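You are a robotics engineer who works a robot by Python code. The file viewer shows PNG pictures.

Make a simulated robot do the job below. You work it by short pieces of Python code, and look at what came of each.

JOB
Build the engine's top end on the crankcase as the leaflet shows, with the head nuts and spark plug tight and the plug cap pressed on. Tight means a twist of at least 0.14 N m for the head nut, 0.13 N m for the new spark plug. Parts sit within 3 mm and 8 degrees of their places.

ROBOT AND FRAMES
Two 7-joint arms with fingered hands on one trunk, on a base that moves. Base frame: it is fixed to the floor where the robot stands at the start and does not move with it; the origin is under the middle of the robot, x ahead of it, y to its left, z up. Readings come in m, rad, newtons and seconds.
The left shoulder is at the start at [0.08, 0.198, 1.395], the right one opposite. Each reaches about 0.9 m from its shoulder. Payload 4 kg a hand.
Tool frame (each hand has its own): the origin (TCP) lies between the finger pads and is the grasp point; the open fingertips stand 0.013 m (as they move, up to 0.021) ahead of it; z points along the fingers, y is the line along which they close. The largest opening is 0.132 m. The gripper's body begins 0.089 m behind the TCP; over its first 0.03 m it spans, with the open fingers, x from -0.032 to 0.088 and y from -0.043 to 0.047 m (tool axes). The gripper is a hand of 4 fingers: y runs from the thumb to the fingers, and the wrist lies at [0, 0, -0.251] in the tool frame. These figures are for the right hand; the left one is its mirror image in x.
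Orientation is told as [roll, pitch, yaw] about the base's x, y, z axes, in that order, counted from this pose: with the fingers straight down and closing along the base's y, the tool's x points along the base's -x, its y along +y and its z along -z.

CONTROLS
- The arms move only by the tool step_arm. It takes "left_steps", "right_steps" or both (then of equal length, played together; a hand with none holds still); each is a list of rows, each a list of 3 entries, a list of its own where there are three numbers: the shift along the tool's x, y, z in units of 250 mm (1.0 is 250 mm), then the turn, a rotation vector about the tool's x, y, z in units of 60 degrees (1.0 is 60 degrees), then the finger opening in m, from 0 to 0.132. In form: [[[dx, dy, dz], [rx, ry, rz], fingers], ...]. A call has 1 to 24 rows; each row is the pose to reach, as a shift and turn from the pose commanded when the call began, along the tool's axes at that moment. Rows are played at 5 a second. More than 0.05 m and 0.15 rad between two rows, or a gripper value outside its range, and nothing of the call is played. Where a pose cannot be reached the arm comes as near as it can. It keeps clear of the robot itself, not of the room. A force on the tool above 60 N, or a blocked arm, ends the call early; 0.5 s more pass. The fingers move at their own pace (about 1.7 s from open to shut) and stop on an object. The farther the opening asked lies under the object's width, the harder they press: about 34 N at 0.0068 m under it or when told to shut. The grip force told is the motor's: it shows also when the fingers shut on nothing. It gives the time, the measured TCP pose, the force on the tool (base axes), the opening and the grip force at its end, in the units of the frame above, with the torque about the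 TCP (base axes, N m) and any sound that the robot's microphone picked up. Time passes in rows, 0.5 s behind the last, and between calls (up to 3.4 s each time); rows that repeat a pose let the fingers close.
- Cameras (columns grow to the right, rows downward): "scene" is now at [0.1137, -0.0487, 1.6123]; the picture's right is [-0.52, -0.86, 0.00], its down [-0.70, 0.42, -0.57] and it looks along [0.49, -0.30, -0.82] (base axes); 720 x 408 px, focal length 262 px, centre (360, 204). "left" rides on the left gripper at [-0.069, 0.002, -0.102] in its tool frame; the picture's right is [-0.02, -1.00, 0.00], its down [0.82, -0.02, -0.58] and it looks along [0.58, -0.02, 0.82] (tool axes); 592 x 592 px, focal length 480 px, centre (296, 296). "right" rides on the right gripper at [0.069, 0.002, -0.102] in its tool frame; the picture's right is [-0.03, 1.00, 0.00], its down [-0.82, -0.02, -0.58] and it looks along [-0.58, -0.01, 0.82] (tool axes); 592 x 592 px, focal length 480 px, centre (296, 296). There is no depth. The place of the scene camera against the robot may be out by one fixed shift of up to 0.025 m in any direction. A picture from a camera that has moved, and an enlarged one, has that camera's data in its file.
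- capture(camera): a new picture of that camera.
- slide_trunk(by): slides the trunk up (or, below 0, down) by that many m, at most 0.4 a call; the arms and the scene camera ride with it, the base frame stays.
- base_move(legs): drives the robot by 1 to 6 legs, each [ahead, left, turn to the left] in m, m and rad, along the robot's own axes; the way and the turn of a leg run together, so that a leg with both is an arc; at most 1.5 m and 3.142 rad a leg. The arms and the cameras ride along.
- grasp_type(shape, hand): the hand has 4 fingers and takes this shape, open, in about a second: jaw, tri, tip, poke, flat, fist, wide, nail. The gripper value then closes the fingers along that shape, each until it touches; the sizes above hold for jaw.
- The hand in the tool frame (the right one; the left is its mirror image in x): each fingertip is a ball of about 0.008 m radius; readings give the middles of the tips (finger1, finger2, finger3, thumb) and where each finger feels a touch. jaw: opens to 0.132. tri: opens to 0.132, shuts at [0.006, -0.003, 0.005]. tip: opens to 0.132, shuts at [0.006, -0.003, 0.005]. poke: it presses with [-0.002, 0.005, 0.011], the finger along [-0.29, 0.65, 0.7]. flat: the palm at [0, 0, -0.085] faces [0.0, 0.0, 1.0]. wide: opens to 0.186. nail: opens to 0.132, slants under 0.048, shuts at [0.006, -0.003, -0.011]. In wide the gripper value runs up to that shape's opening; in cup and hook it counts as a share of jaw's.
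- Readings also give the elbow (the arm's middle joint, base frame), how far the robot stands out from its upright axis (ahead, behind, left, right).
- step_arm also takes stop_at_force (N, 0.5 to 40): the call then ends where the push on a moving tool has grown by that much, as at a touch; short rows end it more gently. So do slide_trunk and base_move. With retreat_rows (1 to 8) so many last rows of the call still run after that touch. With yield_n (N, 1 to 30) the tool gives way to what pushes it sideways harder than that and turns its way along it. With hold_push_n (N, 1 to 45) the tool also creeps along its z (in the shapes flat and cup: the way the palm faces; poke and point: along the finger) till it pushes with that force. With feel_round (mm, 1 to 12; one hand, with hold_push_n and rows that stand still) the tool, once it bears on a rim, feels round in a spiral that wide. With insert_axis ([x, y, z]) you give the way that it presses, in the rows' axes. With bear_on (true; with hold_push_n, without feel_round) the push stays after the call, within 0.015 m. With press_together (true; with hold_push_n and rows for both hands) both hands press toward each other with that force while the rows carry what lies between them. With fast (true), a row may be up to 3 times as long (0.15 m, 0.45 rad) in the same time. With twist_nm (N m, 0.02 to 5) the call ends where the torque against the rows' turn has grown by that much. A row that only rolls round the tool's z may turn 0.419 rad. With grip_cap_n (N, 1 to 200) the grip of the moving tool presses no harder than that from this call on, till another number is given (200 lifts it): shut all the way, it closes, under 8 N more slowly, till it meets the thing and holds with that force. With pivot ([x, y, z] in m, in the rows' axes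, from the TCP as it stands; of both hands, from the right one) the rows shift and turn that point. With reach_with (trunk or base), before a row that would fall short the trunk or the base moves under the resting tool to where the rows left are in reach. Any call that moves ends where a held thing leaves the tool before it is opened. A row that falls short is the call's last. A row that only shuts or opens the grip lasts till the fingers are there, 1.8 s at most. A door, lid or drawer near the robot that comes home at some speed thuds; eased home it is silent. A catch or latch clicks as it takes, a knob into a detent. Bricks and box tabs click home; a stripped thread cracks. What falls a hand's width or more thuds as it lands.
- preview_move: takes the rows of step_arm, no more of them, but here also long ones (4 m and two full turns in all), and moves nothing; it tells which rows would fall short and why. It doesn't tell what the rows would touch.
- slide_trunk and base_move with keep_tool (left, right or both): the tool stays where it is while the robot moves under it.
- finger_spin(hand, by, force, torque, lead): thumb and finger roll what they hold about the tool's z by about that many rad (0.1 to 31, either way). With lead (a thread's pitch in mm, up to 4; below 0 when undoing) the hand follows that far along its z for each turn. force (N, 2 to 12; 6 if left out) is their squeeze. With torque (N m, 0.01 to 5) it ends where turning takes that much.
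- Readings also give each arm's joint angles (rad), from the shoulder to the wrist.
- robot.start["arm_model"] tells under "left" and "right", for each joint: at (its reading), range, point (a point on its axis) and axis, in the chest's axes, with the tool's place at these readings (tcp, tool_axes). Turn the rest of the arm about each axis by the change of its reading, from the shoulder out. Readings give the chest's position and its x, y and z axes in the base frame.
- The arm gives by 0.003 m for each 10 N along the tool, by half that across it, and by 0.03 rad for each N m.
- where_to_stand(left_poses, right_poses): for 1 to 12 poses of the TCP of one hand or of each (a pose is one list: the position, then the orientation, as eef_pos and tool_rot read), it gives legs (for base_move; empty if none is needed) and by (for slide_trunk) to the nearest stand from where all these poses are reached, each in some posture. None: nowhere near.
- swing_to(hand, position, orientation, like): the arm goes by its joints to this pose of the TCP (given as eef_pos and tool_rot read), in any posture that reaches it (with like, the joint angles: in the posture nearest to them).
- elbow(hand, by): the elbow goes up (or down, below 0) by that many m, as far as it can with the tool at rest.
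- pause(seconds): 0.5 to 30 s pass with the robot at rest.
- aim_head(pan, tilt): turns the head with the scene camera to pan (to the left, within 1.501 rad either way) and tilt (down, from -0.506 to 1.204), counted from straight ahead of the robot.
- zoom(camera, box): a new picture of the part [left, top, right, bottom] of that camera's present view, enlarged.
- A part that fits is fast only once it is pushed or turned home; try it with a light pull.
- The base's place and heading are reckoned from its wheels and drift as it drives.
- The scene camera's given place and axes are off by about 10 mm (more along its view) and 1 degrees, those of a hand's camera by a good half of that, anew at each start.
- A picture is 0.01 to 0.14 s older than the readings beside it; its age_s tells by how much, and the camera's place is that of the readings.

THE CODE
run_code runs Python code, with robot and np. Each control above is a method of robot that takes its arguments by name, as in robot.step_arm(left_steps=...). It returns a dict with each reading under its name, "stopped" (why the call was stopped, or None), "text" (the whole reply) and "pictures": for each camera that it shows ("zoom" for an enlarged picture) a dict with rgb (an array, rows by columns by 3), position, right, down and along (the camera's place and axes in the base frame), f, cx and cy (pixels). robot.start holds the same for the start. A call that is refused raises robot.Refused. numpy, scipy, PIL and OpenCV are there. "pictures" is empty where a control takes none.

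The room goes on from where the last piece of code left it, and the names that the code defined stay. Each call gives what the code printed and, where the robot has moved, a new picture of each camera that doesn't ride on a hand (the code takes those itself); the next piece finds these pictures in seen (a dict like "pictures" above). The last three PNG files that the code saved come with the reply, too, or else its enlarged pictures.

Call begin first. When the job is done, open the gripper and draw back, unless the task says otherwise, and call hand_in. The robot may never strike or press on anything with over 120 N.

Request:
begin()

```text
The code runs in /workdir/runs/start0.
time: 0.0
left_eef_pos: [0.4368, 0.375, 0.9862]
left_tool_rot: [0.0, 0.0, 0.002]
left_force: [1.0, -0.9, 0.0]
left_wrist_torque: [0.04, 0.01, -0.02]
left_gripper_width: 0.1318
left_grip_force: 0.2
left_shape: jaw
left_fingertips: [[-0.0176, 0.074, 0.0054], [0.0186, 0.0737, 0.0046], [0.0181, -0.0745, 0.005], [-0.0179, -0.0739, 0.0054]]
left_joint angles: [0.464, -0.237, 1.03, 1.225, 1.155, -2.709, 2.262]
left_elbow: [0.1738, 0.2432, 1.1405]
right_eef_pos: [0.3458, -0.2986, 0.9875]
right_tool_rot: [-0.001, 0.0, 0.0]
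right_force: [0.3, -1.2, 0.0]
right_wrist_torque: [0.03, 0.02, 0.0]
right_gripper_width: 0.1321
right_grip_force: 0.1
right_shape: jaw
right_fingertips: [[0.0183, 0.0743, 0.0049], [-0.0182, 0.0737, 0.0045], [-0.0183, -0.0745, 0.0055], [0.0177, -0.0744, 0.0049]]
right_joint angles: [0.37, -0.723, 1.183, 1.574, 1.934, 2.766, -0.007]
right_elbow: [0.0779, -0.1973, 1.1331]
trunk travel left (down, up): [-0.804, 0.036]
robot x, y, heading: [0.0003, -0.002, -0.001]
stands out: [0.53, 0.275, 0.459, 0.383]
chest position: [0.0011, 0.0002, 1.3934]
chest axes: [[1.0, 0.0, -0.0013], [0.0, 1.0, -0.0002], [0.0013, 0.0002, 1.0]]
head pan, tilt: [-0.541, 0.958]
at 0 s; pictures: scene
```

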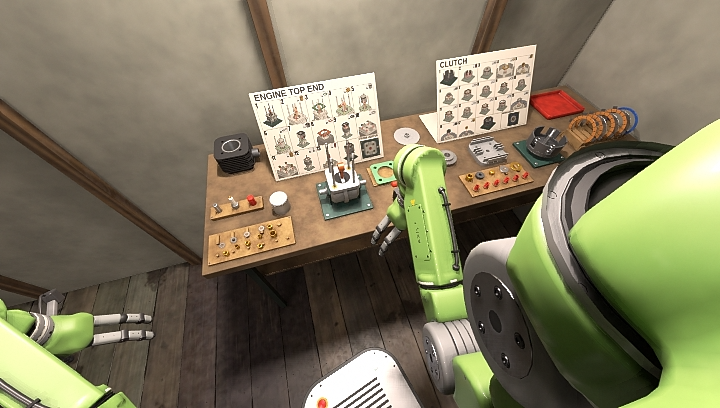

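```python
print(robot.start.keys())
print(robot.start['pictures']['scene'].keys())
r=robot.zoom(camera='scene',box=[240,65,400,190])
r=robot.zoom(camera='scene',box=[195,120,345,280])
r=robot.zoom(camera='scene',box=[300,110,470,240])
print(r['text'])
print(robot.start['arm_model'])
```

```text
dict_keys(['stopped', 'text', 'time', 'left_eef_pos', 'left_tool_rot', 'left_force', 'left_wrist_torque', 'left_gripper_width', 'left_grip_force', 'left_shape', 'left_fingertips', 'left_joint angles', 'left_elbow', 'right_eef_pos', 'right_tool_rot', 'right_force', 'right_wrist_torque', 'right_gripper_width', 'right_grip_force', 'right_shape', 'right_fingertips', 'right_joint angles', 'right_elbow', 'trunk travel left (down, up)', 'robot x, y, heading', 'stands out', 'chest position', 'chest axes', 'head pan, tilt', 'pictures', 'arm_model'])
dict_keys(['position', 'right', 'down', 'along', 'f', 'cx', 'cy', 'age_s', 'rgb'])
3.14 times; it has an f, cx and cy of its own
{'left': {'at': [0.46461, -0.23806, 1.02957, 1.22592, 1.15593, -2.70875, 2.26195], 'range': [[-1.8675, 1.8675], [-1.15192, 2.16421], [-0.45379, 1.65806], [0.03491, 2.56563], [-2.86234, 2.86234], [-2.86234, 2.86234], [-3.00197, 3.00197]], 'point': [[0.078, 0.1972, 0.1003], [0.0781, 0.1972, 0.0003], [0.043, 0.1795, -0.163], [0.1725, 0.2444, -0.2552], [0.2652, 0.2908, -0.2454], [0.4323, 0.3747, -0.1555], [0.4325, 0.3748, -0.2255]], 'axis': [[-0.0013, -0.0002, 1.0], [0.4481, -0.894, 0.0004], [0.4481, -0.894, 0.0004], [0.4481, -0.894, 0.0004], [-0.8057, -0.404, -0.4331], [-0.5536, -0.6676, 0.4978], [-0.0025, -0.0014, 1.0]], 'slides': [False, False, False, False, False, False, False], 'tcp': [0.433, 0.375, -0.4068], 'tool_axes': [[-1.0, 0.0005, -0.0025], [0.0005, 1.0, 0.0014], [0.0025, 0.0014, -1.0]]}, 'right': {'at': [0.37001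, -0.72309, 1.18368, 1.57516, 1.9333, 2.76722, -0.00785], 'range': [[-1.8675, 1.8675], [-1.15192, 2.16421], [-0.45379, 1.65806], [0.03491, 2.56563], [-2.86234, 2.86234], [-2.86234, 2.86234], [-3.00197, 3.00197]], 'point': [[0.078, -0.1979, 0.1002], [0.0781, -0.1979, 0.0002], [-0.0253, -0.1577, -0.1258], [0.0746, -0.1963, -0.2602], [0.171, -0.2337, -0.2485], [0.3438, -0.3008, -0.1552], [0.3439, -0.3008, -0.2252]], 'axis': [[0.0013, 0.0002, -1.0], [-0.3617, -0.9323, -0.0007], [-0.3617, -0.9323, -0.0007], [-0.3617, -0.9323, -0.0007], [0.8328, -0.3234, 0.4494], [0.867, -0.0066, -0.4983], [0.0021, 0.0003, -1.0]], 'slides': [False, False, False, False, False, False, False], 'tcp': [0.3443, -0.3007, -0.4066], 'tool_axes': [[-1.0, 0.0, -0.0021], [0.0, 1.0, 0.0003], [0.0021, 0.0003, -1.0]]}}
at 0 s; pictures: 002_zoom.png, 003_zoom.png, 004_zoom.png
```

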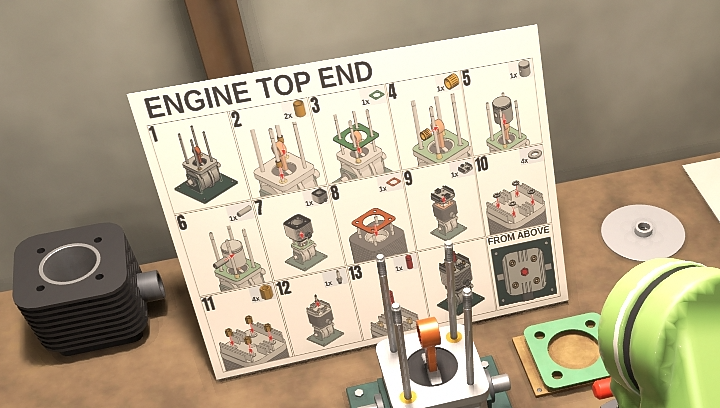

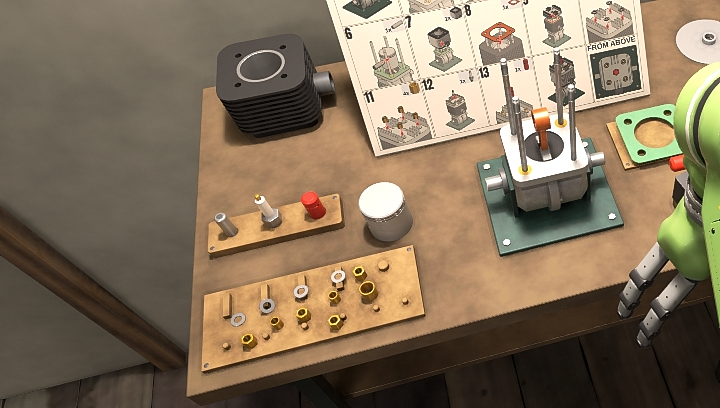

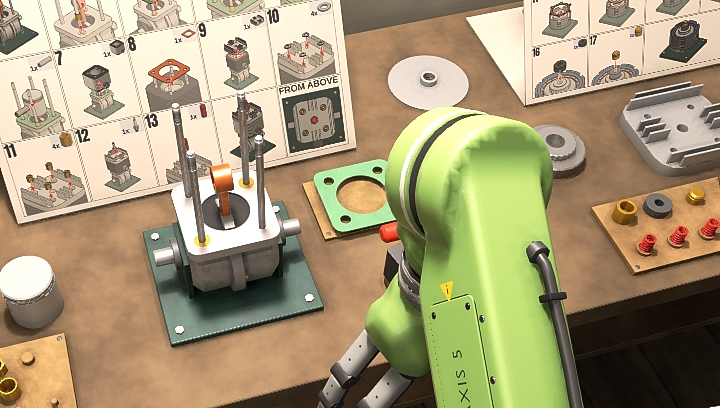

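```python
r=robot.zoom(camera='scene',box=[255,85,335,135])
r=robot.zoom(camera='scene',box=[305,75,385,125])
r=robot.zoom(camera='scene',box=[265,115,385,185])
```

```text
at 0 s; pictures: 005_zoom.png, 006_zoom.png, 007_zoom.png
```

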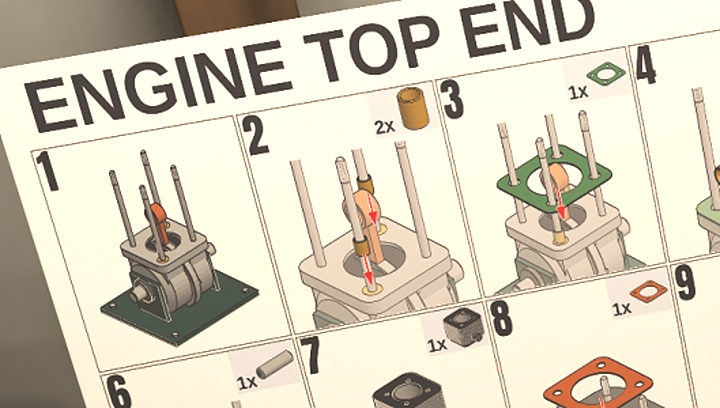

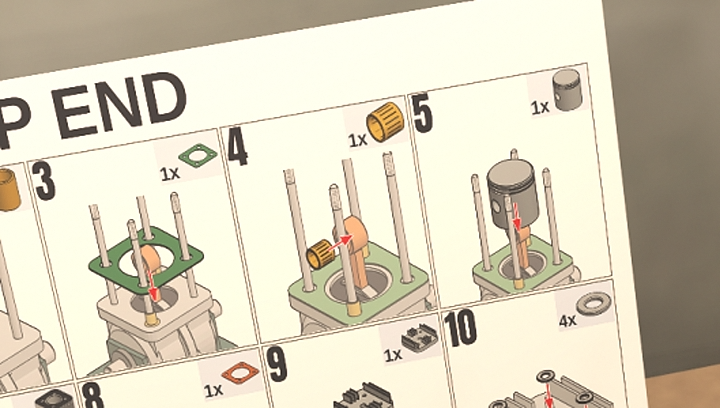

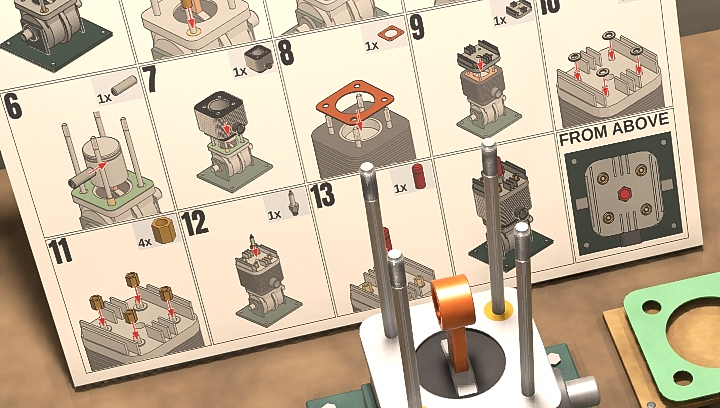

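```python
import time
for k,v in robot.start['pictures']['scene'].items():
    if k!='rgb': print(k,v)
r=robot.zoom(camera='scene',box=[400,90,560,210])
r=robot.zoom(camera='scene',box=[500,70,660,190])
r=robot.zoom(camera='scene',box=[200,185,310,275])
print([m for m in dir(robot) if not m.startswith('_')])
```

```text
position [ 0.1137 -0.0487  1.6123]
right [-0.5157 -0.8568  0.0009]
down [-0.7018  0.4218 -0.574 ]
along [ 0.4915 -0.2967 -0.8188]
f 261.6
cx 360.0
cy 204.0
age_s 0.07
['Refused', 'start']
at 0 s; pictures: 008_zoom.png, 009_zoom.png, 010_zoom.png
```

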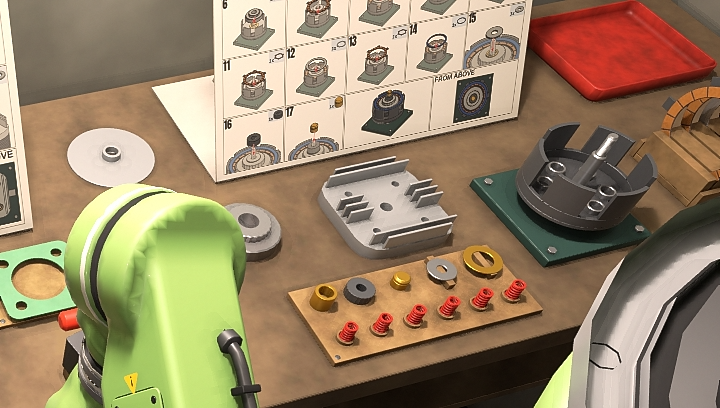

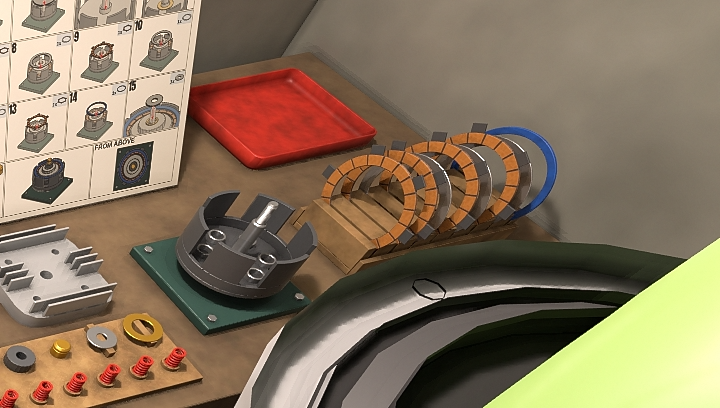

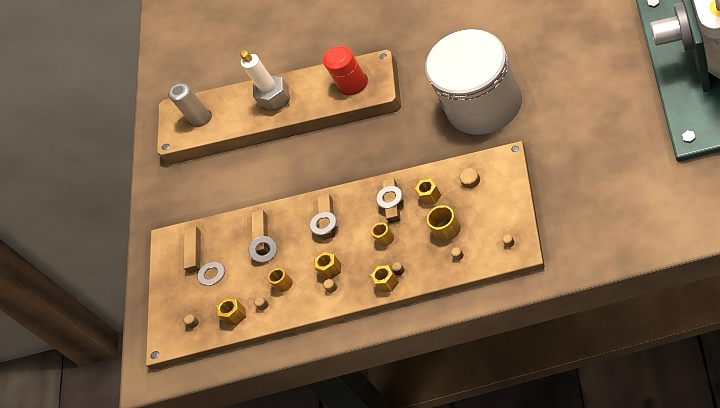

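```python
import numpy as np, cv2
from scipy.spatial.transform import Rotation as Rot
from PIL import Image
np.set_printoptions(precision=4,suppress=True,linewidth=160)
R0=np.diag([-1.,1,-1])
def rpy2R(rpy): return Rot.from_euler('xyz',rpy).as_matrix()@R0
def R2rpy(R): return Rot.from_matrix(R@R0.T).as_euler('xyz')
S=dict(robot.start)
def upd(r):
    for k,v in r.items():
        if k not in('pictures',): S[k]=v
    return r
def pose(h): return np.array(S[h+'_eef_pos']),rpy2R(S[h+'_tool_rot'])
def ray(p,u,v):
    d=np.array(p['along'])+np.array(p['right'])*(u-p['cx'])/p['f']+np.array(p['down'])*(v-p['cy'])/p['f']
    return np.array(p['position']),d/np.linalg.norm(d)
def onz(p,u,v,z):
    o,d=ray(p,u,v); return o+d*(z-o[2])/d[2]
def proj(p,X):
    X=np.atleast_2d(X)-np.array(p['position'])
    z=X@np.array(p['along'])
    return np.squeeze(np.stack([p['cx']+p['f']*(X@np.array(p['right']))/z,p['cy']+p['f']*(X@np.array(p['down']))/z],1))
def tri(obs):
    A=np.zeros((3,3));b=np.zeros(3);rs=[]
    for p,u,v in obs:
        o,d=ray(p,u,v);M=np.eye(3)-np.outer(d,d);A+=M;b+=M@o;rs.append((o,M))
    X=np.linalg.solve(A,b)
    return X,[float(np.linalg.norm(M@(X-o))) for o,M in rs]
def save(rgb,name): Image.fromarray(np.asarray(rgb).astype(np.uint8)).save(name)
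def cap(c,name=None):
    r=robot.capture(camera=c); p=r['pictures'][c]
    if name: save(p['rgb'],name+'.png')
    return p
r=robot.capture(camera='right'); print(r.keys()); print(r['text'])
pr=cap('right','r0'); pl=cap('left','l0')
for k,v in pr.items():
    if k!='rgb': print(k,v)
```

```text
dict_keys(['stopped', 'text', 'taken', 'pictures'])
taken
position [ 0.2793 -0.2982  1.0883]
right [0.0254 0.9997 0.0002]
down [ 0.8161 -0.0208  0.5775]
along [ 0.5774 -0.0144 -0.8163]
f 480.2
cx 296.0
cy 296.0
age_s 0.068
at 0 s; pictures: r0.png, l0.png
```

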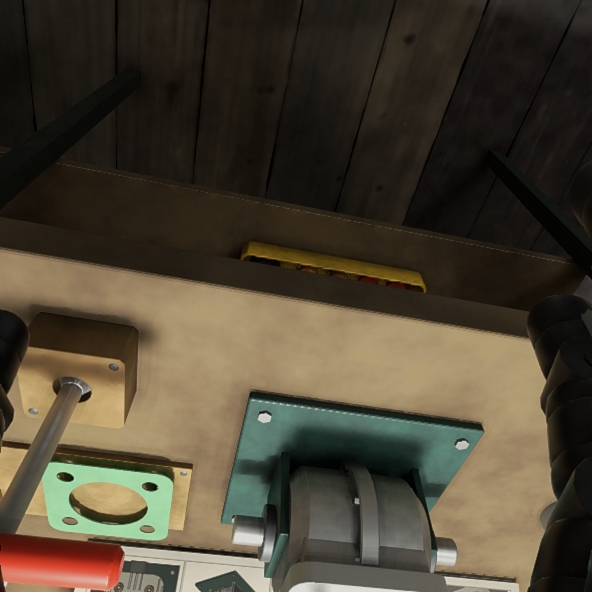

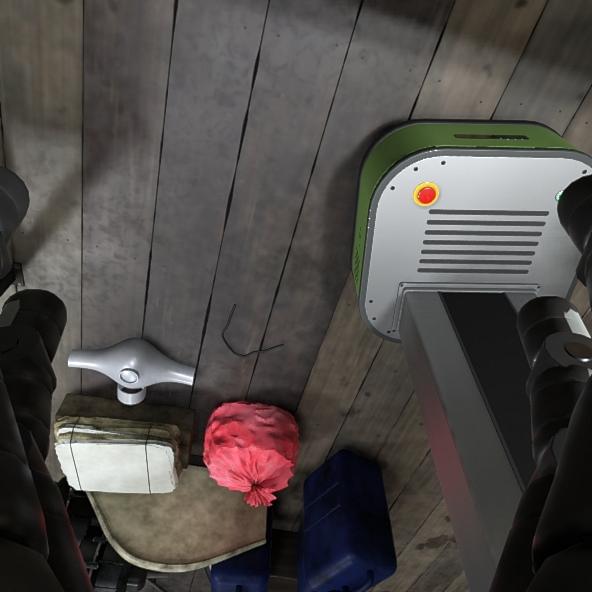

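```python
def zoom(c,box,name=None):
    r=robot.zoom(camera=c,box=[int(b) for b in box]); p=r['pictures']['zoom']
    if name: save(p['rgb'],name+'.png')
    return p
z=zoom('scene',[300,110,470,240])
for (a,b) in [((180,330),(461,444)),((309,298),(264,416)),((171,346),(485,427)),((324,308),(251,392))]:
    print(tri([(z,*a),(pr,*b)]))
ps=robot.start['pictures']['scene']
for uv in [(203,275),(540,195),(207,155),(575,90)]:
    print(uv,onz(ps,*uv,0.76))
```

```text
(array([ 0.5646, -0.1942,  0.8779]), [0.007066674023253779, 0.007066674023253707])
(array([ 0.5314, -0.3315,  0.877 ]), [0.007357806859547618, 0.00735780685954768])
(array([ 0.554 , -0.1781,  0.8729]), [0.007586285545108539, 0.007586285545108441])
(array([ 0.5138, -0.3396,  0.8726]), [0.008028179632745195, 0.008028179632745255])
(203, 275) [0.6473 0.2415 0.76  ]
(540, 195) [ 0.2854 -1.0102  0.76  ]
(207, 155) [1.2207 0.1015 0.76  ]
(575, 90) [ 0.6742 -1.8266  0.76  ]
at 0 s; pictures: 014_zoom.png
```

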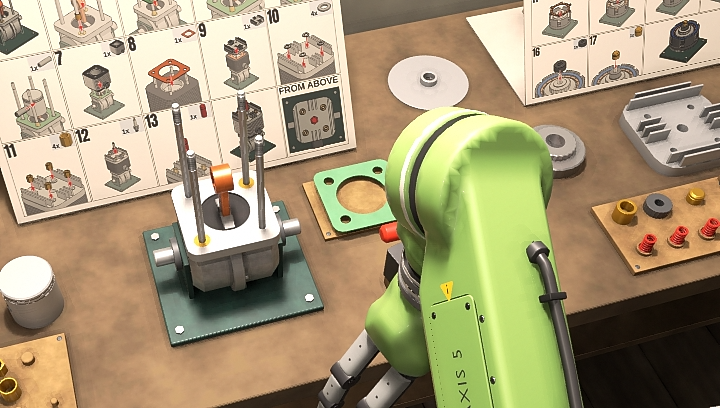

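```python
CMD={h:pose(h) for h in('left','right')}
GR={'left':0.132,'right':0.132}
def brief(r,h):
    print(h,'t=%.1f'%r['time'],'stop:',r['stopped'],'pos',np.array(r[h+'_eef_pos']),'rot',np.array(r[h+'_tool_rot']),'F',r[h+'_force'],'T',r[h+'_wrist_torque'],'w',r[h+'_gripper_width'],'gf',r[h+'_grip_force'])
    known=('time','left_','right_','trunk travel','robot x','stands out','chest ','head pan')
    ex=[l for l in r['text'].split('\n') if l.strip() and not l.startswith(known)]
    if ex: print('   |',' | '.join(ex))
def mkrows(h,poses,grips):
    p0,Rc=CMD[h]; rows=[]
    for (p,R),g in zip(poses,grips):
        d=Rc.T@(np.array(p)-p0)/0.25
        w=Rot.from_matrix(Rc.T@R).as_rotvec()/np.radians(60)
        rows.append([d.tolist(),w.tolist(),float(g)])
    return rows
def interp(a,b,ds=0.04,dr=0.13,nmin=1):
    (p0,Ra),(p1,Rb)=a,b
    w=Rot.from_matrix(Ra.T@Rb).as_rotvec()
    n=max(nmin,int(np.ceil(np.linalg.norm(p1-p0)/ds-1e-9)),int(np.ceil(np.linalg.norm(w)/dr-1e-9)))
    return [(p0+(p1-p0)*i/n,Ra@Rot.from_rotvec(w*i/n).as_matrix()) for i in range(1,n+1)]
def prev(h,p,R=None):
    if R is None: R=CMD[h][1]
    ps_=interp(CMD[h],(np.array(p,float),R),0.1,0.3)
    r=robot.preview_move(**{h+'_steps':mkrows(h,ps_,[GR[h]]*len(ps_))})
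    return r['text']
print(prev('right',[0.30,-0.40,1.15]))
r=robot.pause(seconds=0.5); print(r['text'])
```

```text
right hand would fall short: row 1, 2 (row 1: the arm would meet the robot's body; short by 0.096 m and 0.0 rad; no clear posture reaches the last pose from here; it does with the base 0.0 m ahead and 0.2 to the left; it does with the tool turned by [0.0, -0.524, 0.0] rad about the base axes; with reach_with the robot looks for a place from which the rows are in reach)
right fingertips at the last pose, as now bent (base frame): [[0.282, -0.328, 1.145], [0.318, -0.328, 1.145], [0.318, -0.476, 1.145], [0.282, -0.476, 1.145]]
time: 0.5
left_eef_pos: [0.4364, 0.3749, 0.9866]
left_tool_rot: [-0.002, 0.002, 0.002]
left_force: [0.2, 0.2, -0.5]
left_mean force: [0.04, -0.25, 0.11]
left_wrist_torque: [0.0, -0.01, 0.01]
left_gripper_width: 0.1318
left_grip_force: 0.0
left_shape: jaw
left_fingertips: [[-0.0176, 0.074, 0.0054], [0.0186, 0.0737, 0.0046], [0.0181, -0.0745, 0.005], [-0.0179, -0.0739, 0.0054]]
left_joint angles: [0.464, -0.239, 1.033, 1.223, 1.157, -2.71, 2.264]
left_elbow: [0.1738, 0.2432, 1.1405]
right_eef_pos: [0.3455, -0.2987, 0.9871]
right_tool_rot: [-0.001, 0.001, 0.0]
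right_force: [0.0, 0.3, -0.3]
right_mean force: [-0.12, -0.15, -0.03]
right_wrist_torque: [-0.02, 0.0, -0.02]
right_gripper_width: 0.1321
right_grip_force: 0.1
right_shape: jaw
right_fingertips: [[0.0183, 0.0743, 0.0049], [-0.0182, 0.0737, 0.0045], [-0.0183, -0.0745, 0.0055], [0.0177, -0.0744, 0.0049]]
right_joint angles: [0.37, -0.723, 1.183, 1.576, 1.934, 2.766, -0.007]
right_elbow: [0.0779, -0.1973, 1.1331]
trunk travel left (down, up): [-0.804, 0.036]
robot x, y, heading: [0.0003, -0.002, -0.001]
stands out: [0.53, 0.275, 0.459, 0.383]
chest position: [0.001, 0.0002, 1.3934]
chest axes: [[1.0, 0.0, -0.0013], [0.0, 1.0, -0.0002], [0.0013, 0.0002, 1.0]]
head pan, tilt: [-0.541, 0.958]
at 1 s; pictures: scene
```

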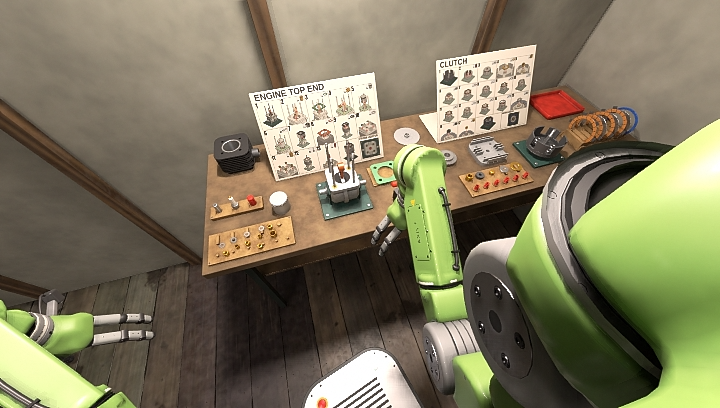

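```python
from scipy.optimize import least_squares
AM=robot.start['arm_model']
def fk(h,q,full=False):
    m=AM[h]; R=np.eye(3); t=np.zeros(3); pts=[]
    for i in range(7):
        a=np.array(m['axis'][i]); a=a/np.linalg.norm(a); p=np.array(m['point'][i])
        pts.append(R@p+t)
        Ri=Rot.from_rotvec(a*(q[i]-m['at'][i])).as_matrix()
        t=t+R@(p-Ri@p); R=R@Ri
    P=R@np.array(m['tcp'])+t; A=R@np.array(m['tool_axes']).T
    return (P,A,np.array(pts)) if full else (P,A)
for h in AM:
    P,A,pts=fk(h,AM[h]['at'],True)
    print(h,np.linalg.norm(np.diff(pts,axis=0),axis=1))
for z in (0.90,0.95,1.0,1.05,1.1,1.15,1.2):
    out=[]
    for x in (0.30,0.35,0.4,0.45,0.5,0.55,0.6,0.65,0.7,0.75):
        t=prev('right',[x,-0.25,z])
        out.append('ok' if 'fall short' not in t else ('p' if 'another posture' in t else ('t' if 'trunk' in t.split('\n')[0] else '--')))
    print(z,out)
print(prev('right',[0.55,-0.25,1.15]))
print(prev('right',[0.7,-0.25,0.9]))
```

```text
left [0.1    0.168  0.1717 0.1041 0.2075 0.07  ]
right [0.1    0.1679 0.1719 0.1041 0.2075 0.07  ]
0.9 ['ok', 'ok', 'ok', 'ok', 'ok', 'ok', 'ok', 'ok', 't', 't']
0.95 ['ok', 'ok', 'ok', 'ok', 'ok', 'ok', 'ok', 'ok', 't', 't']
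1.0 ['--', '--', 'ok', 'ok', 'ok', 'ok', 'ok', 'ok', 'ok', '--']
1.05 ['--', '--', '--', 'ok', 'ok', 'ok', 'ok', 'ok', 'ok', '--']
1.1 ['--', '--', '--', '--', 'ok', 'ok', 'ok', 'ok', 'ok', '--']
1.15 ['--', '--', '--', '--', '--', 'ok', 'ok', 'ok', 'ok', '--']
1.2 ['--', '--', '--', '--', '--', '--', 'p', 'ok', 'ok', '--']
every row is in reach
right fingertips at the last pose, as now bent (base frame): [[0.532, -0.178, 1.145], [0.568, -0.178, 1.145], [0.568, -0.326, 1.145], [0.532, -0.326, 1.145]]
right hand would fall short: row 4 (row 4: the arm is stretched; short by 0.022 m and 0.0 rad; the last pose is in reach with the trunk moved by -0.1 m; with reach_with the robot looks for a place from which the rows are in reach)
right fingertips at the last pose, as now bent (base frame): [[0.682, -0.178, 0.895], [0.718, -0.178, 0.895], [0.718, -0.326, 0.895], [0.682, -0.326, 0.895]]
at 1 s; pictures: scene
```

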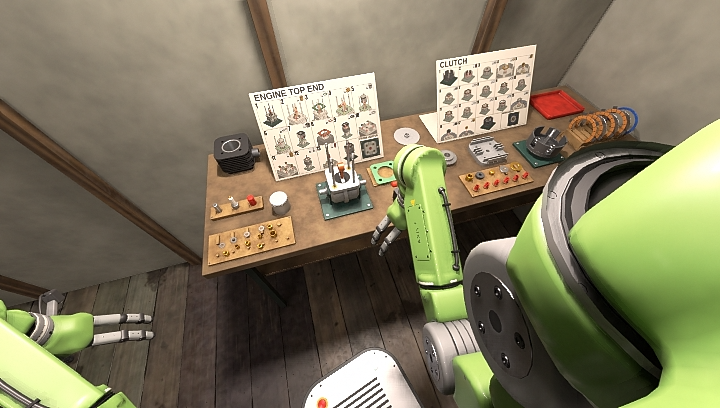

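```python
def play(h,poses,grips=None,quiet=False,**kw):
    if grips is None: grips=[GR[h]]*len(poses)
    if np.isscalar(grips): grips=[grips]*len(poses)
    r=None
    for i in range(0,len(poses),24):
        ps_,gs=poses[i:i+24],grips[i:i+24]
        r=upd(robot.step_arm(**{h+'_steps':mkrows(h,ps_,gs)},**kw))
        GR[h]=gs[-1]
        CMD[h]=(np.array(ps_[-1][0],float),ps_[-1][1])
        pm,Rm=pose(h)
        err=np.linalg.norm(pm-CMD[h][0]); er=np.linalg.norm(Rot.from_matrix(Rm.T@CMD[h][1]).as_rotvec())
        if r['stopped'] or err>0.006 or er>0.04 or any(k in kw for k in('hold_push_n','yield_n')):
            CMD[h]=(pm,Rm)
            if not quiet or r['stopped']: print('   (cmd reset; err %.4f %.3f)'%(err,er))
            if r['stopped']: break
    if not quiet or r['stopped']: brief(r,h)
    return r
def go(h,p=None,R=None,g=None,ds=0.04,dr=0.13,hold=0,**kw):
    if p is None: p=CMD[h][0]
    if R is None: R=CMD[h][1]
    ps_=interp(CMD[h],(np.array(p,float),R),ds,dr); ps_+= [ps_[-1]]*hold
    return play(h,ps_,g,**kw)
def rel(h,d,**kw): return go(h,CMD[h][0]+np.array(d,float),**kw)
def Rz(yaw): return rpy2R([0,0,yaw])
print(prev('right',[0.12,-0.62,0.99],Rz(-0.6)))
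r=go('right',[0.12,-0.62,0.99],Rz(-0.6))
z=zoom('scene',[330,110,490,230])
```

```text
right hand would fall short: row 1, 2, 3, 4 (row 1: the arm would meet the robot's body; short by 0.02 m and 0.035 rad; another posture of the arm reaches the last pose; with reach_with the robot looks for a place from which the rows are in reach)
right fingertips at the last pose, as now bent (base frame): [[0.147, -0.551, 0.985], [0.177, -0.571, 0.985], [0.093, -0.693, 0.984], [0.063, -0.673, 0.984]]
   (cmd reset; err 0.3827 0.587)
right t=1.3 stop: stopped in row 2 (right hand): the arm was blocked (arm near the robot's body); the commanded pose is now the measured one pos [ 0.3416 -0.308   0.9867] rot [ 0.     0.006 -0.013] F [0.5, -0.1, 0.4] T [-0.05, -0.01, -0.03] w 0.1321 gf 0.0
   | right joints allow a turn about the tool's z of: [2.967, 0.0] | stops so far: 1 | stopped in row 2 (right hand): the arm was blocked (arm near the robot's body); the commanded pose is now the measured one
at 1 s; pictures: scene, 093_zoom.png
```

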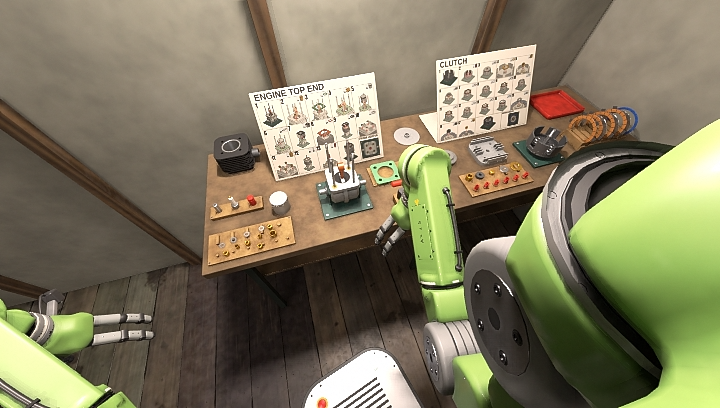

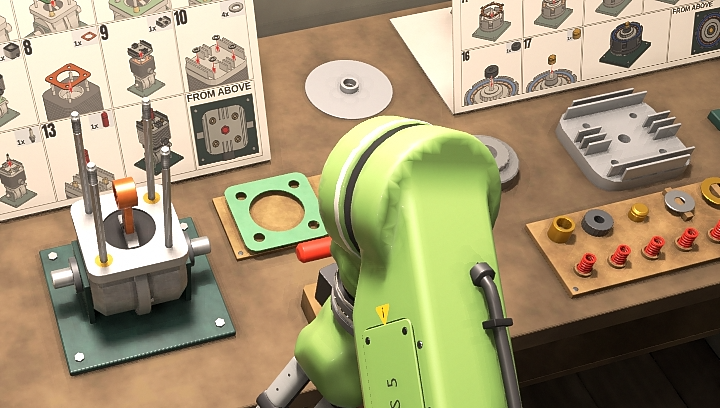

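```python
class Short(Exception): pass
def chk(h,poses):
    idx=sorted(set(np.linspace(0,len(poses)-1,min(24,len(poses))).round().astype(int)))
    ps_=[poses[i] for i in idx]
    t=robot.preview_move(**{h+'_steps':mkrows(h,ps_,[GR[h]]*len(ps_))})['text']
    if 'fall short' in t: raise Short(t.split('\n')[0])
def go(h,p=None,R=None,g=None,ds=0.04,dr=0.13,hold=0,check=True,**kw):
    if p is None: p=CMD[h][0]
    if R is None: R=CMD[h][1]
    ps_=interp(CMD[h],(np.array(p,float),R),ds,dr)
    if check: chk(h,ps_)
    ps_+= [ps_[-1]]*hold
    return play(h,ps_,g,**kw)
for p,y in [([0.25,-0.68,0.99],0),([0.25,-0.68,0.99],-0.6),([0.3,-0.6,0.97],-0.3),([0.3,-0.6,0.95],0)]:
    print(p,y,prev('right',p,Rz(y)).split('\n')[0])
```

```text
[0.25, -0.68, 0.99] 0 every row is in reach
[0.25, -0.68, 0.99] -0.6 every row is in reach
[0.3, -0.6, 0.97] -0.3 every row is in reach
[0.3, -0.6, 0.95] 0 every row is in reach
at 1 s; pictures: scene
```

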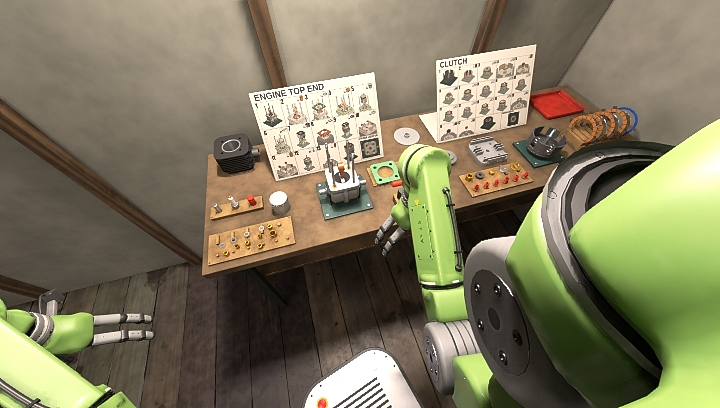

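```python
r=go('right',[0.22,-0.68,0.99],Rz(-0.3))
r=go('right',[0.08,-0.70,0.99],Rz(-0.6))
z=zoom('scene',[330,110,490,230])
```

```text
right t=3.8 stop: None pos [ 0.22   -0.6831  0.989 ] rot [ 0.008 -0.004 -0.296] F [-0.4, 0.7, 0.6] T [0.04, -0.01, 0.03] w 0.1321 gf 0.0
   | right joints allow a turn about the tool's z of: [3.665, -2.793] | stops so far: 1
right t=5.2 stop: None pos [ 0.0794 -0.7027  0.9886] rot [ 0.008 -0.005 -0.594] F [0.0, 0.3, -1.2] T [-0.04, 0.03, 0.0] w 0.1321 gf 0.1
   | right joints allow a turn about the tool's z of: [3.491, -2.967] | stops so far: 1
at 5 s; pictures: scene, 104_zoom.png
```

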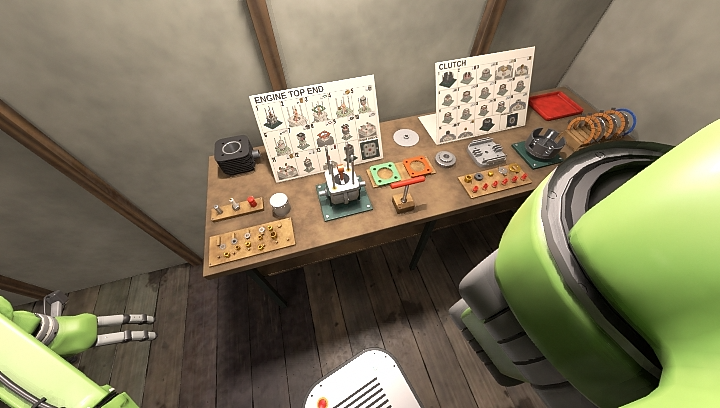

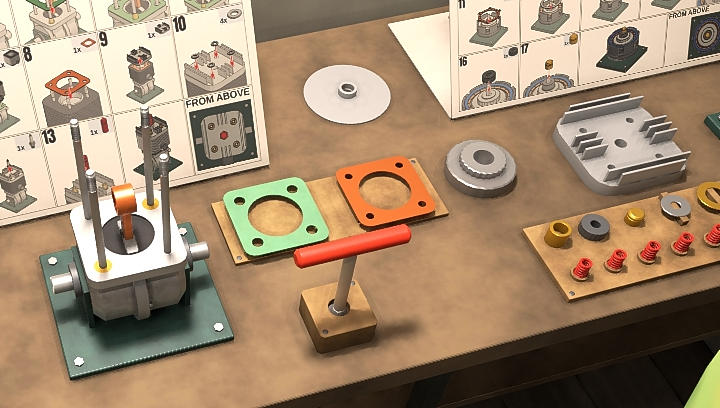

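```python
ps=seen['scene']
print({k:v for k,v in ps.items() if k!='rgb'})
a=onz(ps,204,276,0.87); b=onz(ps,540,192,0.87); e=(a-b)/np.linalg.norm(a-b); n=np.array([e[1],-e[0],0]); print(a,b,n,np.arctan2(n[1],n[0]))
for nm,uv,zz in [('edge',(204,276),.87),('case',(343,185),.97),('board',(251,242),.88),('pin',(217,211),.89),('plug',(235,206),.89),('cap',(251,203),.89),('piston',(279,200),.92),('cyl',(232,146),.96),('green',(385,174),.88),('orange',(418,167),.88),('wrench',(404,201),.91),('head',(488,151),.89),('leafL',(275,182),.87),('leafR',(383,158),.87)]:
    X=onz(ps,*uv,zz); print(nm,X,'u %.3f v %.3f'%(X@n,X@e))
print(S['stands out'],S['chest position'],S['chest axes'])
```

```text
{'position': array([ 0.113 , -0.0509,  1.6201]), 'right': array([-0.5156, -0.8568, -0.0005]), 'down': array([-0.7016,  0.4226, -0.5738]), 'along': array([ 0.4918, -0.2955, -0.819 ]), 'f': 261.6, 'cx': 360.0, 'cy': 204.0, 'age_s': 0.075}
[0.5786 0.2039 0.87  ] [ 0.2731 -0.9064  0.87  ] [ 0.9642 -0.2653  0.    ] -0.2685234200021901
edge [0.5786 0.2039 0.87  ] u 0.504 v 0.350
case [ 0.595  -0.2771  0.97  ] u 0.647 v -0.109
board [0.6091 0.0499 0.88  ] u 0.574 v 0.210
pin [0.7738 0.1103 0.89  ] u 0.717 v 0.312
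plug [0.763 0.053 0.89 ] u 0.722 v 0.254
cap [0.7472 0.0026 0.89  ] u 0.720 v 0.201
piston [ 0.6853 -0.0826  0.92  ] u 0.683 v 0.102
cyl [ 0.9717 -0.0222  0.96  ] u 0.943 v 0.236
green [ 0.6269 -0.4693  0.88  ] u 0.729 v -0.286
orange [ 0.5911 -0.5977  0.88  ] u 0.729 v -0.419
wrench [ 0.4741 -0.4393  0.91  ] u 0.574 v -0.298
head [ 0.5094 -0.8821  0.89  ] u 0.725 v -0.715
leafL [ 0.8122 -0.1021  0.87  ] u 0.810 v 0.117
leafR [ 0.7082 -0.5158  0.87  ] u 0.820 v -0.309
[0.53, 0.275, 0.457, 0.786] [0.0017, -0.0031, 1.4018] [[1.0, 0.0001, -0.0009], [-0.0001, 1.0, 0.0011], [0.0009, -0.0011, 1.0]]
at 5 s; pictures: none, as the robot has not moved
```

```python
r=upd(robot.aim_head(pan=-1.45,tilt=0.6)); p1=cap('scene','a1')
r=upd(robot.aim_head(pan=1.2,tilt=0.7)); p1=cap('scene','a2')
p2=cap('right','a3')
r=upd(robot.aim_head(pan=0,tilt=0.9))
```

```text
at 11 s; pictures: scene, a1.png, a2.png, a3.png
```

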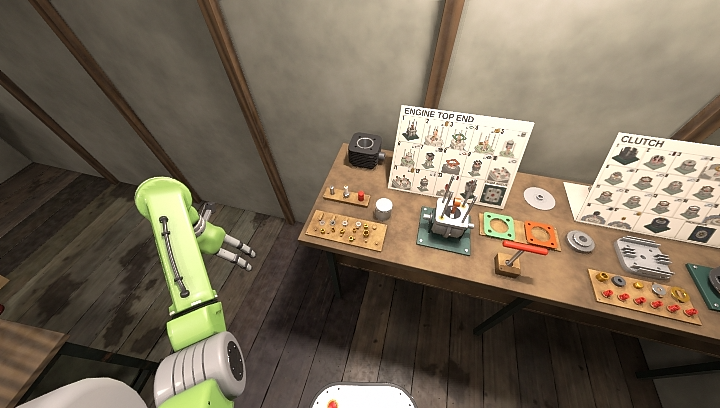

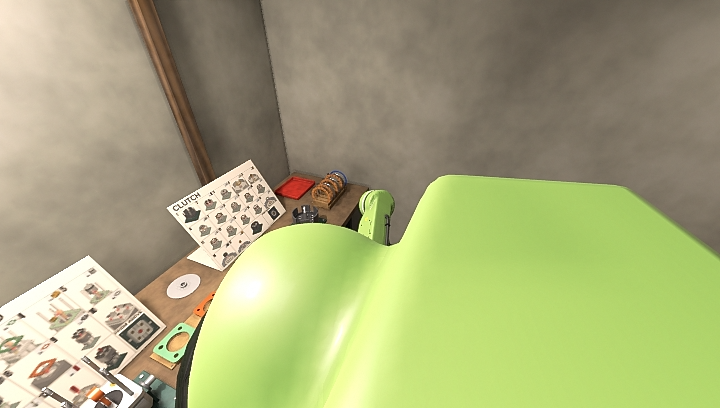

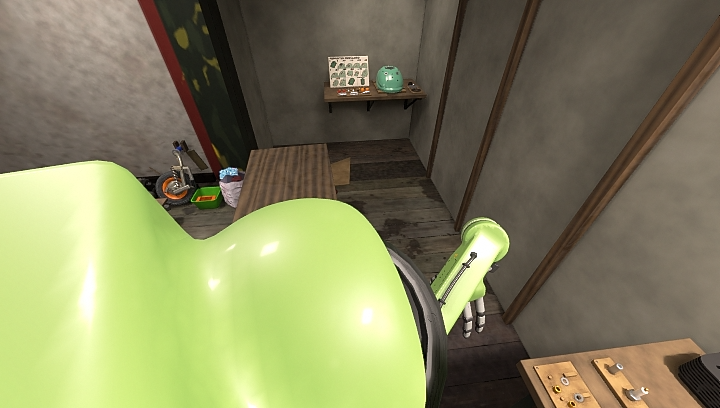

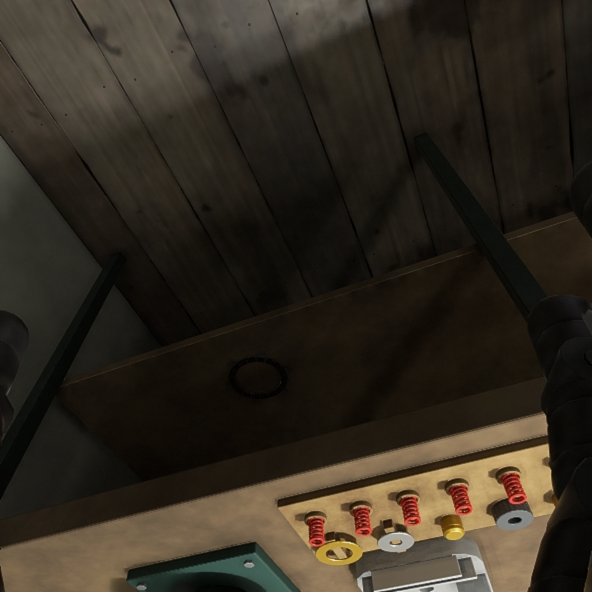

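```python
r=upd(robot.base_move(legs=[[0.048,-0.105,0],[0,0,-0.27]]))
print(r['text'])
CMD={h:pose(h) for h in('left','right')}
```

```text
time: 13.9
left_eef_pos: [0.5669, 0.1408, 0.9872]
left_tool_rot: [0.005, 0.0, -0.266]
left_force: [0.6, -1.5, 0.2]
left_wrist_torque: [0.04, -0.04, 0.0]
left_gripper_width: 0.1318
left_grip_force: 0.0
left_shape: jaw
left_fingertips: [[-0.0176, 0.074, 0.0054], [0.0186, 0.0737, 0.0046], [0.0181, -0.0745, 0.005], [-0.0179, -0.0739, 0.0054]]
left_joint angles: [0.464, -0.227, 0.99, 1.244, 1.133, -2.683, 2.239]
left_elbow: [0.2811, 0.0876, 1.1416]
right_eef_pos: [-0.0596, -0.8044, 0.9881]
right_tool_rot: [0.005, -0.005, -0.866]
right_force: [0.4, -0.5, 0.9]
right_wrist_torque: [0.0, 0.03, -0.01]
right_gripper_width: 0.1321
right_grip_force: 0.0
right_shape: jaw
right_fingertips: [[0.0183, 0.0743, 0.0049], [-0.0182, 0.0737, 0.0045], [-0.0183, -0.0745, 0.0055], [0.0177, -0.0744, 0.0049]]
right_joint angles: [1.576, 0.216, 0.853, 0.784, 2.269, 2.356, -0.283]
right_elbow: [0.0228, -0.5109, 1.1897]
trunk travel left (down, up): [-0.812, 0.028]
robot x, y, heading: [0.0484, -0.1037, -0.27]
stands out: [0.531, 0.275, 0.457, 0.787]
chest position: [0.0491, -0.1077, 1.4018]
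chest axes: [[0.9646, -0.2636, -0.0014], [0.2636, 0.9646, 0.0019], [0.0009, -0.0022, 1.0]]
head pan, tilt: [0.002, 0.902]
stops so far: 1
at 14 s; pictures: scene
```

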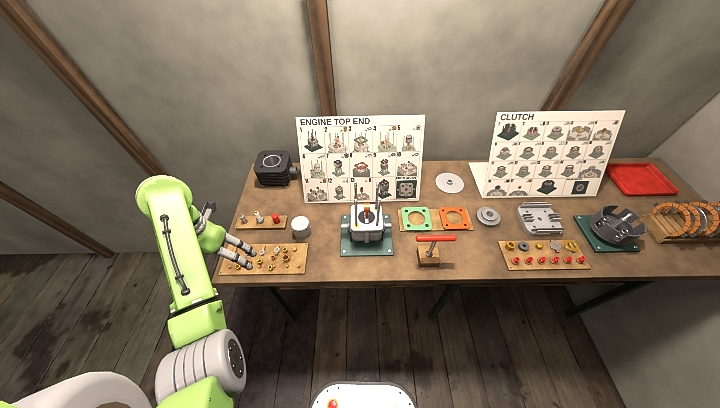

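```python
TH=-0.27
W=Rot.from_euler('z',TH).as_matrix()   # table->base
def pose(h): return W.T@np.array(S[h+'_eef_pos']),W.T@rpy2R(S[h+'_tool_rot'])
def force(h,mean=False): return W.T@np.array(S[h+('_mean force' if mean else '_force')])
def torque(h): return W.T@np.array(S[h+'_wrist_torque'])
def brief(r,h):
    p,R=pose(h)
    f=force(h)
    print(h[0].upper(),'t=%.1f'%r['time'],'pos',p,'rpy',R2rpy(R).round(3),'F',f.round(1),('mF %s'%force(h,True).round(2) if h+'_mean force' in r else ''),'T',torque(h).round(2),'w',r[h+'_gripper_width'],'gf',r[h+'_grip_force'])
    known=('time','left_','right_','trunk travel','robot x','stands out','chest ','head pan','stops so far','left joints allow','right joints allow')
    ex=[l for l in r['text'].split('\n') if l.strip() and (not l.startswith(known) or 'touch' in l)]
    if ex: print('   |',' | '.join(ex))
CORR={}
def conv(p,c):
    q=dict(p)
    for k in('position','right','down','along'): q[k]=W.T@np.array(p[k])
    q['raw']={k:q[k].copy() for k in('position','right','down','along')}
    q['cam']=c; q['f0']=q['f']
    if c in('left','right'): q['tcp']=pose(c)
    return fixcam(q)
def camR(raw):
    M=np.stack([raw['right'],raw['down'],raw['along']],1); U,_,Vt=np.linalg.svd(M); return U@Vt
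def fixcam(q):
    c=q['cam']; M=camR(q['raw']); pos=q['raw']['position']; f=q['f0']
    if c in CORR:
        dt,dw,sf=CORR[c]; pos=pos+M@dt; M=M@Rot.from_rotvec(dw).as_matrix(); f=f*sf
    q['position']=pos; q['right'],q['down'],q['along']=M.T; q['f']=f
    return q
def cap(c,name=None):
    p=conv(robot.capture(camera=c)['pictures'][c],c)
    if name: save(p['rgb'],name+'.png')
    return p
def zoom(c,box,name=None):
    r=robot.zoom(camera=c,box=[int(round(b)) for b in box]); p=conv(r['pictures']['zoom'],c)
    if name: save(p['rgb'],name+'.png')
    return p
CMD={h:pose(h) for h in('left','right')}
print(CMD['left'][0],CMD['right'][0])
r=go('left',[0.64,0.21,0.99],Rz(0))
p1=cap('left','l1')
print(p1['tcp'][1].T@(p1['position']-p1['tcp'][0]))
```

```text
[0.5088 0.2869 0.9872] [ 0.1571 -0.7912  0.9881]
L t=16.0 pos [0.6375 0.2117 0.9912] rpy [-0.003  0.003  0.001] F [1.1 0.2 0. ]  T [-0.05 -0.   -0.02] w 0.1318 gf 0.0
[-0.0696  0.0033 -0.1024]
at 16 s; pictures: scene, l1.png
```

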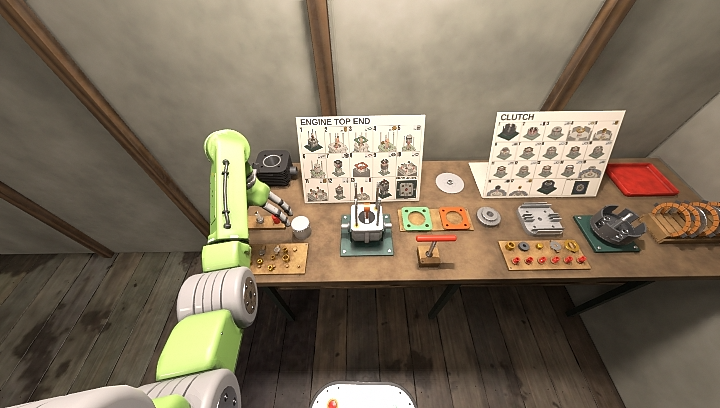

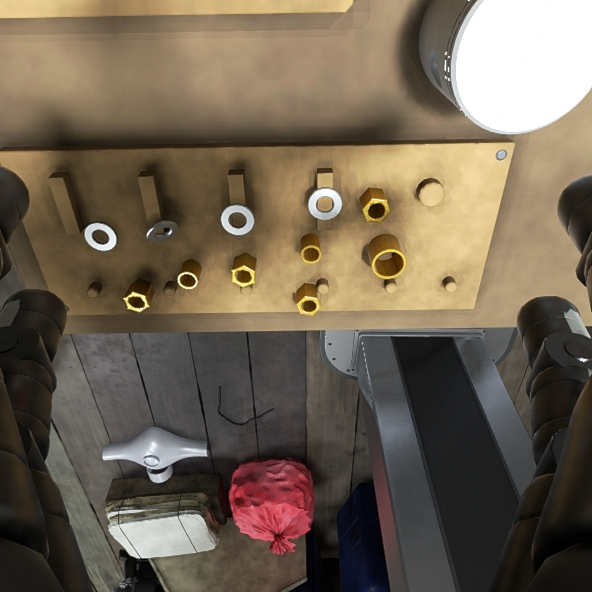

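```python
z1=zoom('left',[40,150,280,330],'z1'); z2=zoom('left',[260,150,500,330],'z2')
z3=zoom('scene',[292,110,430,208],'z3')
```

```text
at 16 s; pictures: z1.png, z2.png, z3.png
```

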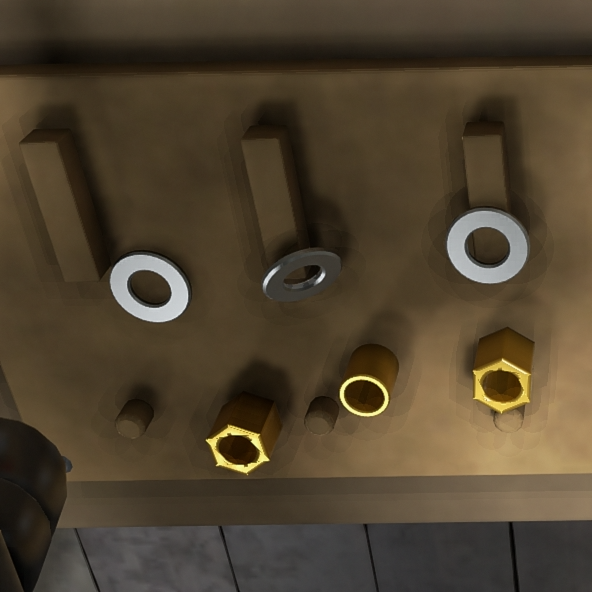

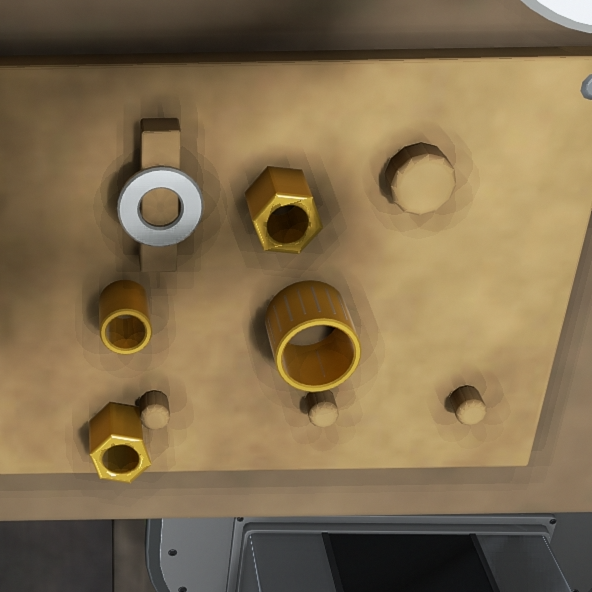

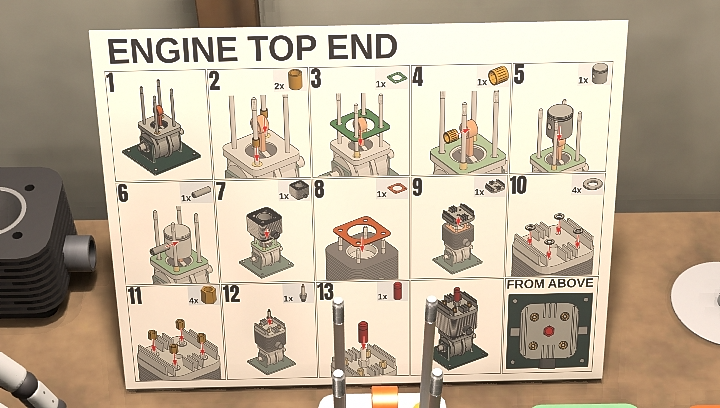

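```python
VL=[p1]
def swing(h,p,R,like=None):
    kw={} if like is None else {'like':[float(x) for x in like]}
    r=upd(robot.swing_to(hand=h,position=(W@np.array(p,float)).tolist(),orientation=R2rpy(W@R).tolist(),**kw))
    CMD[h]=pose(h); brief(r,h); return r
def view(h,target,yaw,dist=0.2,tilt=(0,0)):
    # TCP pose so that the camera's axis hits target at distance dist
    R=Rot.from_rotvec([tilt[0],tilt[1],0]).as_matrix()@Rz(yaw)
    s=-1 if h=='left' else 1
    c=np.array([s*0.069,0.002,-0.102]); a=np.array([-s*0.58,-0.015,0.815])
    return np.array(target)-R@(c+a*dist),R
T=[0.60,0.21,0.88]
seq=[(0.5,0.22,(0,0)),(0,0.26,(0,-0.25)),(-0.5,0.22,(0,0)),(-1.0,0.25,(0.15,0)),(-1.57,0.22,(0,0)),(-2.1,0.24,(0,-0.2)),(-2.6,0.22,(0,0)),(-3.14,0.25,(0,0))]
for yaw,d,t in seq:
    p,R=view('left',T,yaw,d,t)
    try:
        go('left',p,R,quiet=True); VL.append(cap('left')); print(yaw,p,S['left_joint angles'])
    except Short as e: print(yaw,p,e)
def sheet(ps,name,n=3,s=400):
    ims=[cv2.resize(np.asarray(p['rgb']).astype(np.uint8),(s,s),interpolation=cv2.INTER_AREA) for p in ps]
    while len(ims)%n: ims.append(np.zeros_like(ims[0]))
    save(np.vstack([np.hstack(ims[i:i+n]) for i in range(0,len(ims),n)]),name+'.png')
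sheet(VL,'sh')
```

```text
0.5 [0.6508 0.2392 0.9573] [0.257, 0.278, 0.719, 0.787, 0.799, -2.238, 2.613]
0 [0.6521 0.2119 1.0067] [0.236, 0.023, 0.846, 1.138, 0.843, -2.206, 2.133]
-0.5 [0.652  0.183  0.9573] [0.15, 0.25, 0.684, 0.902, 0.86, -2.321, 1.773]
-1.0 [0.6425 0.1325 0.9712] [-0.028, 0.187, 0.717, 0.991, 0.777, -2.429, 1.473]
-1.57 [0.6013 0.1514 0.9573] [0.099, 0.031, 0.745, 1.155, 0.983, -2.494, 0.876]
-2.1 [0.548  0.1486 0.965 ] [0.12, -0.26, 0.705, 1.639, 0.949, -2.417, 0.279]
-2.6 [0.5505 0.1787 0.9573] [0.18, -0.108, 0.742, 1.379, 1.152, -2.697, -0.066]
-3.14 [0.524  0.2081 0.9818] [0.265, -0.239, 0.892, 1.363, 1.161, -2.71, -0.679]
at 28 s; pictures: scene, sh.png
```

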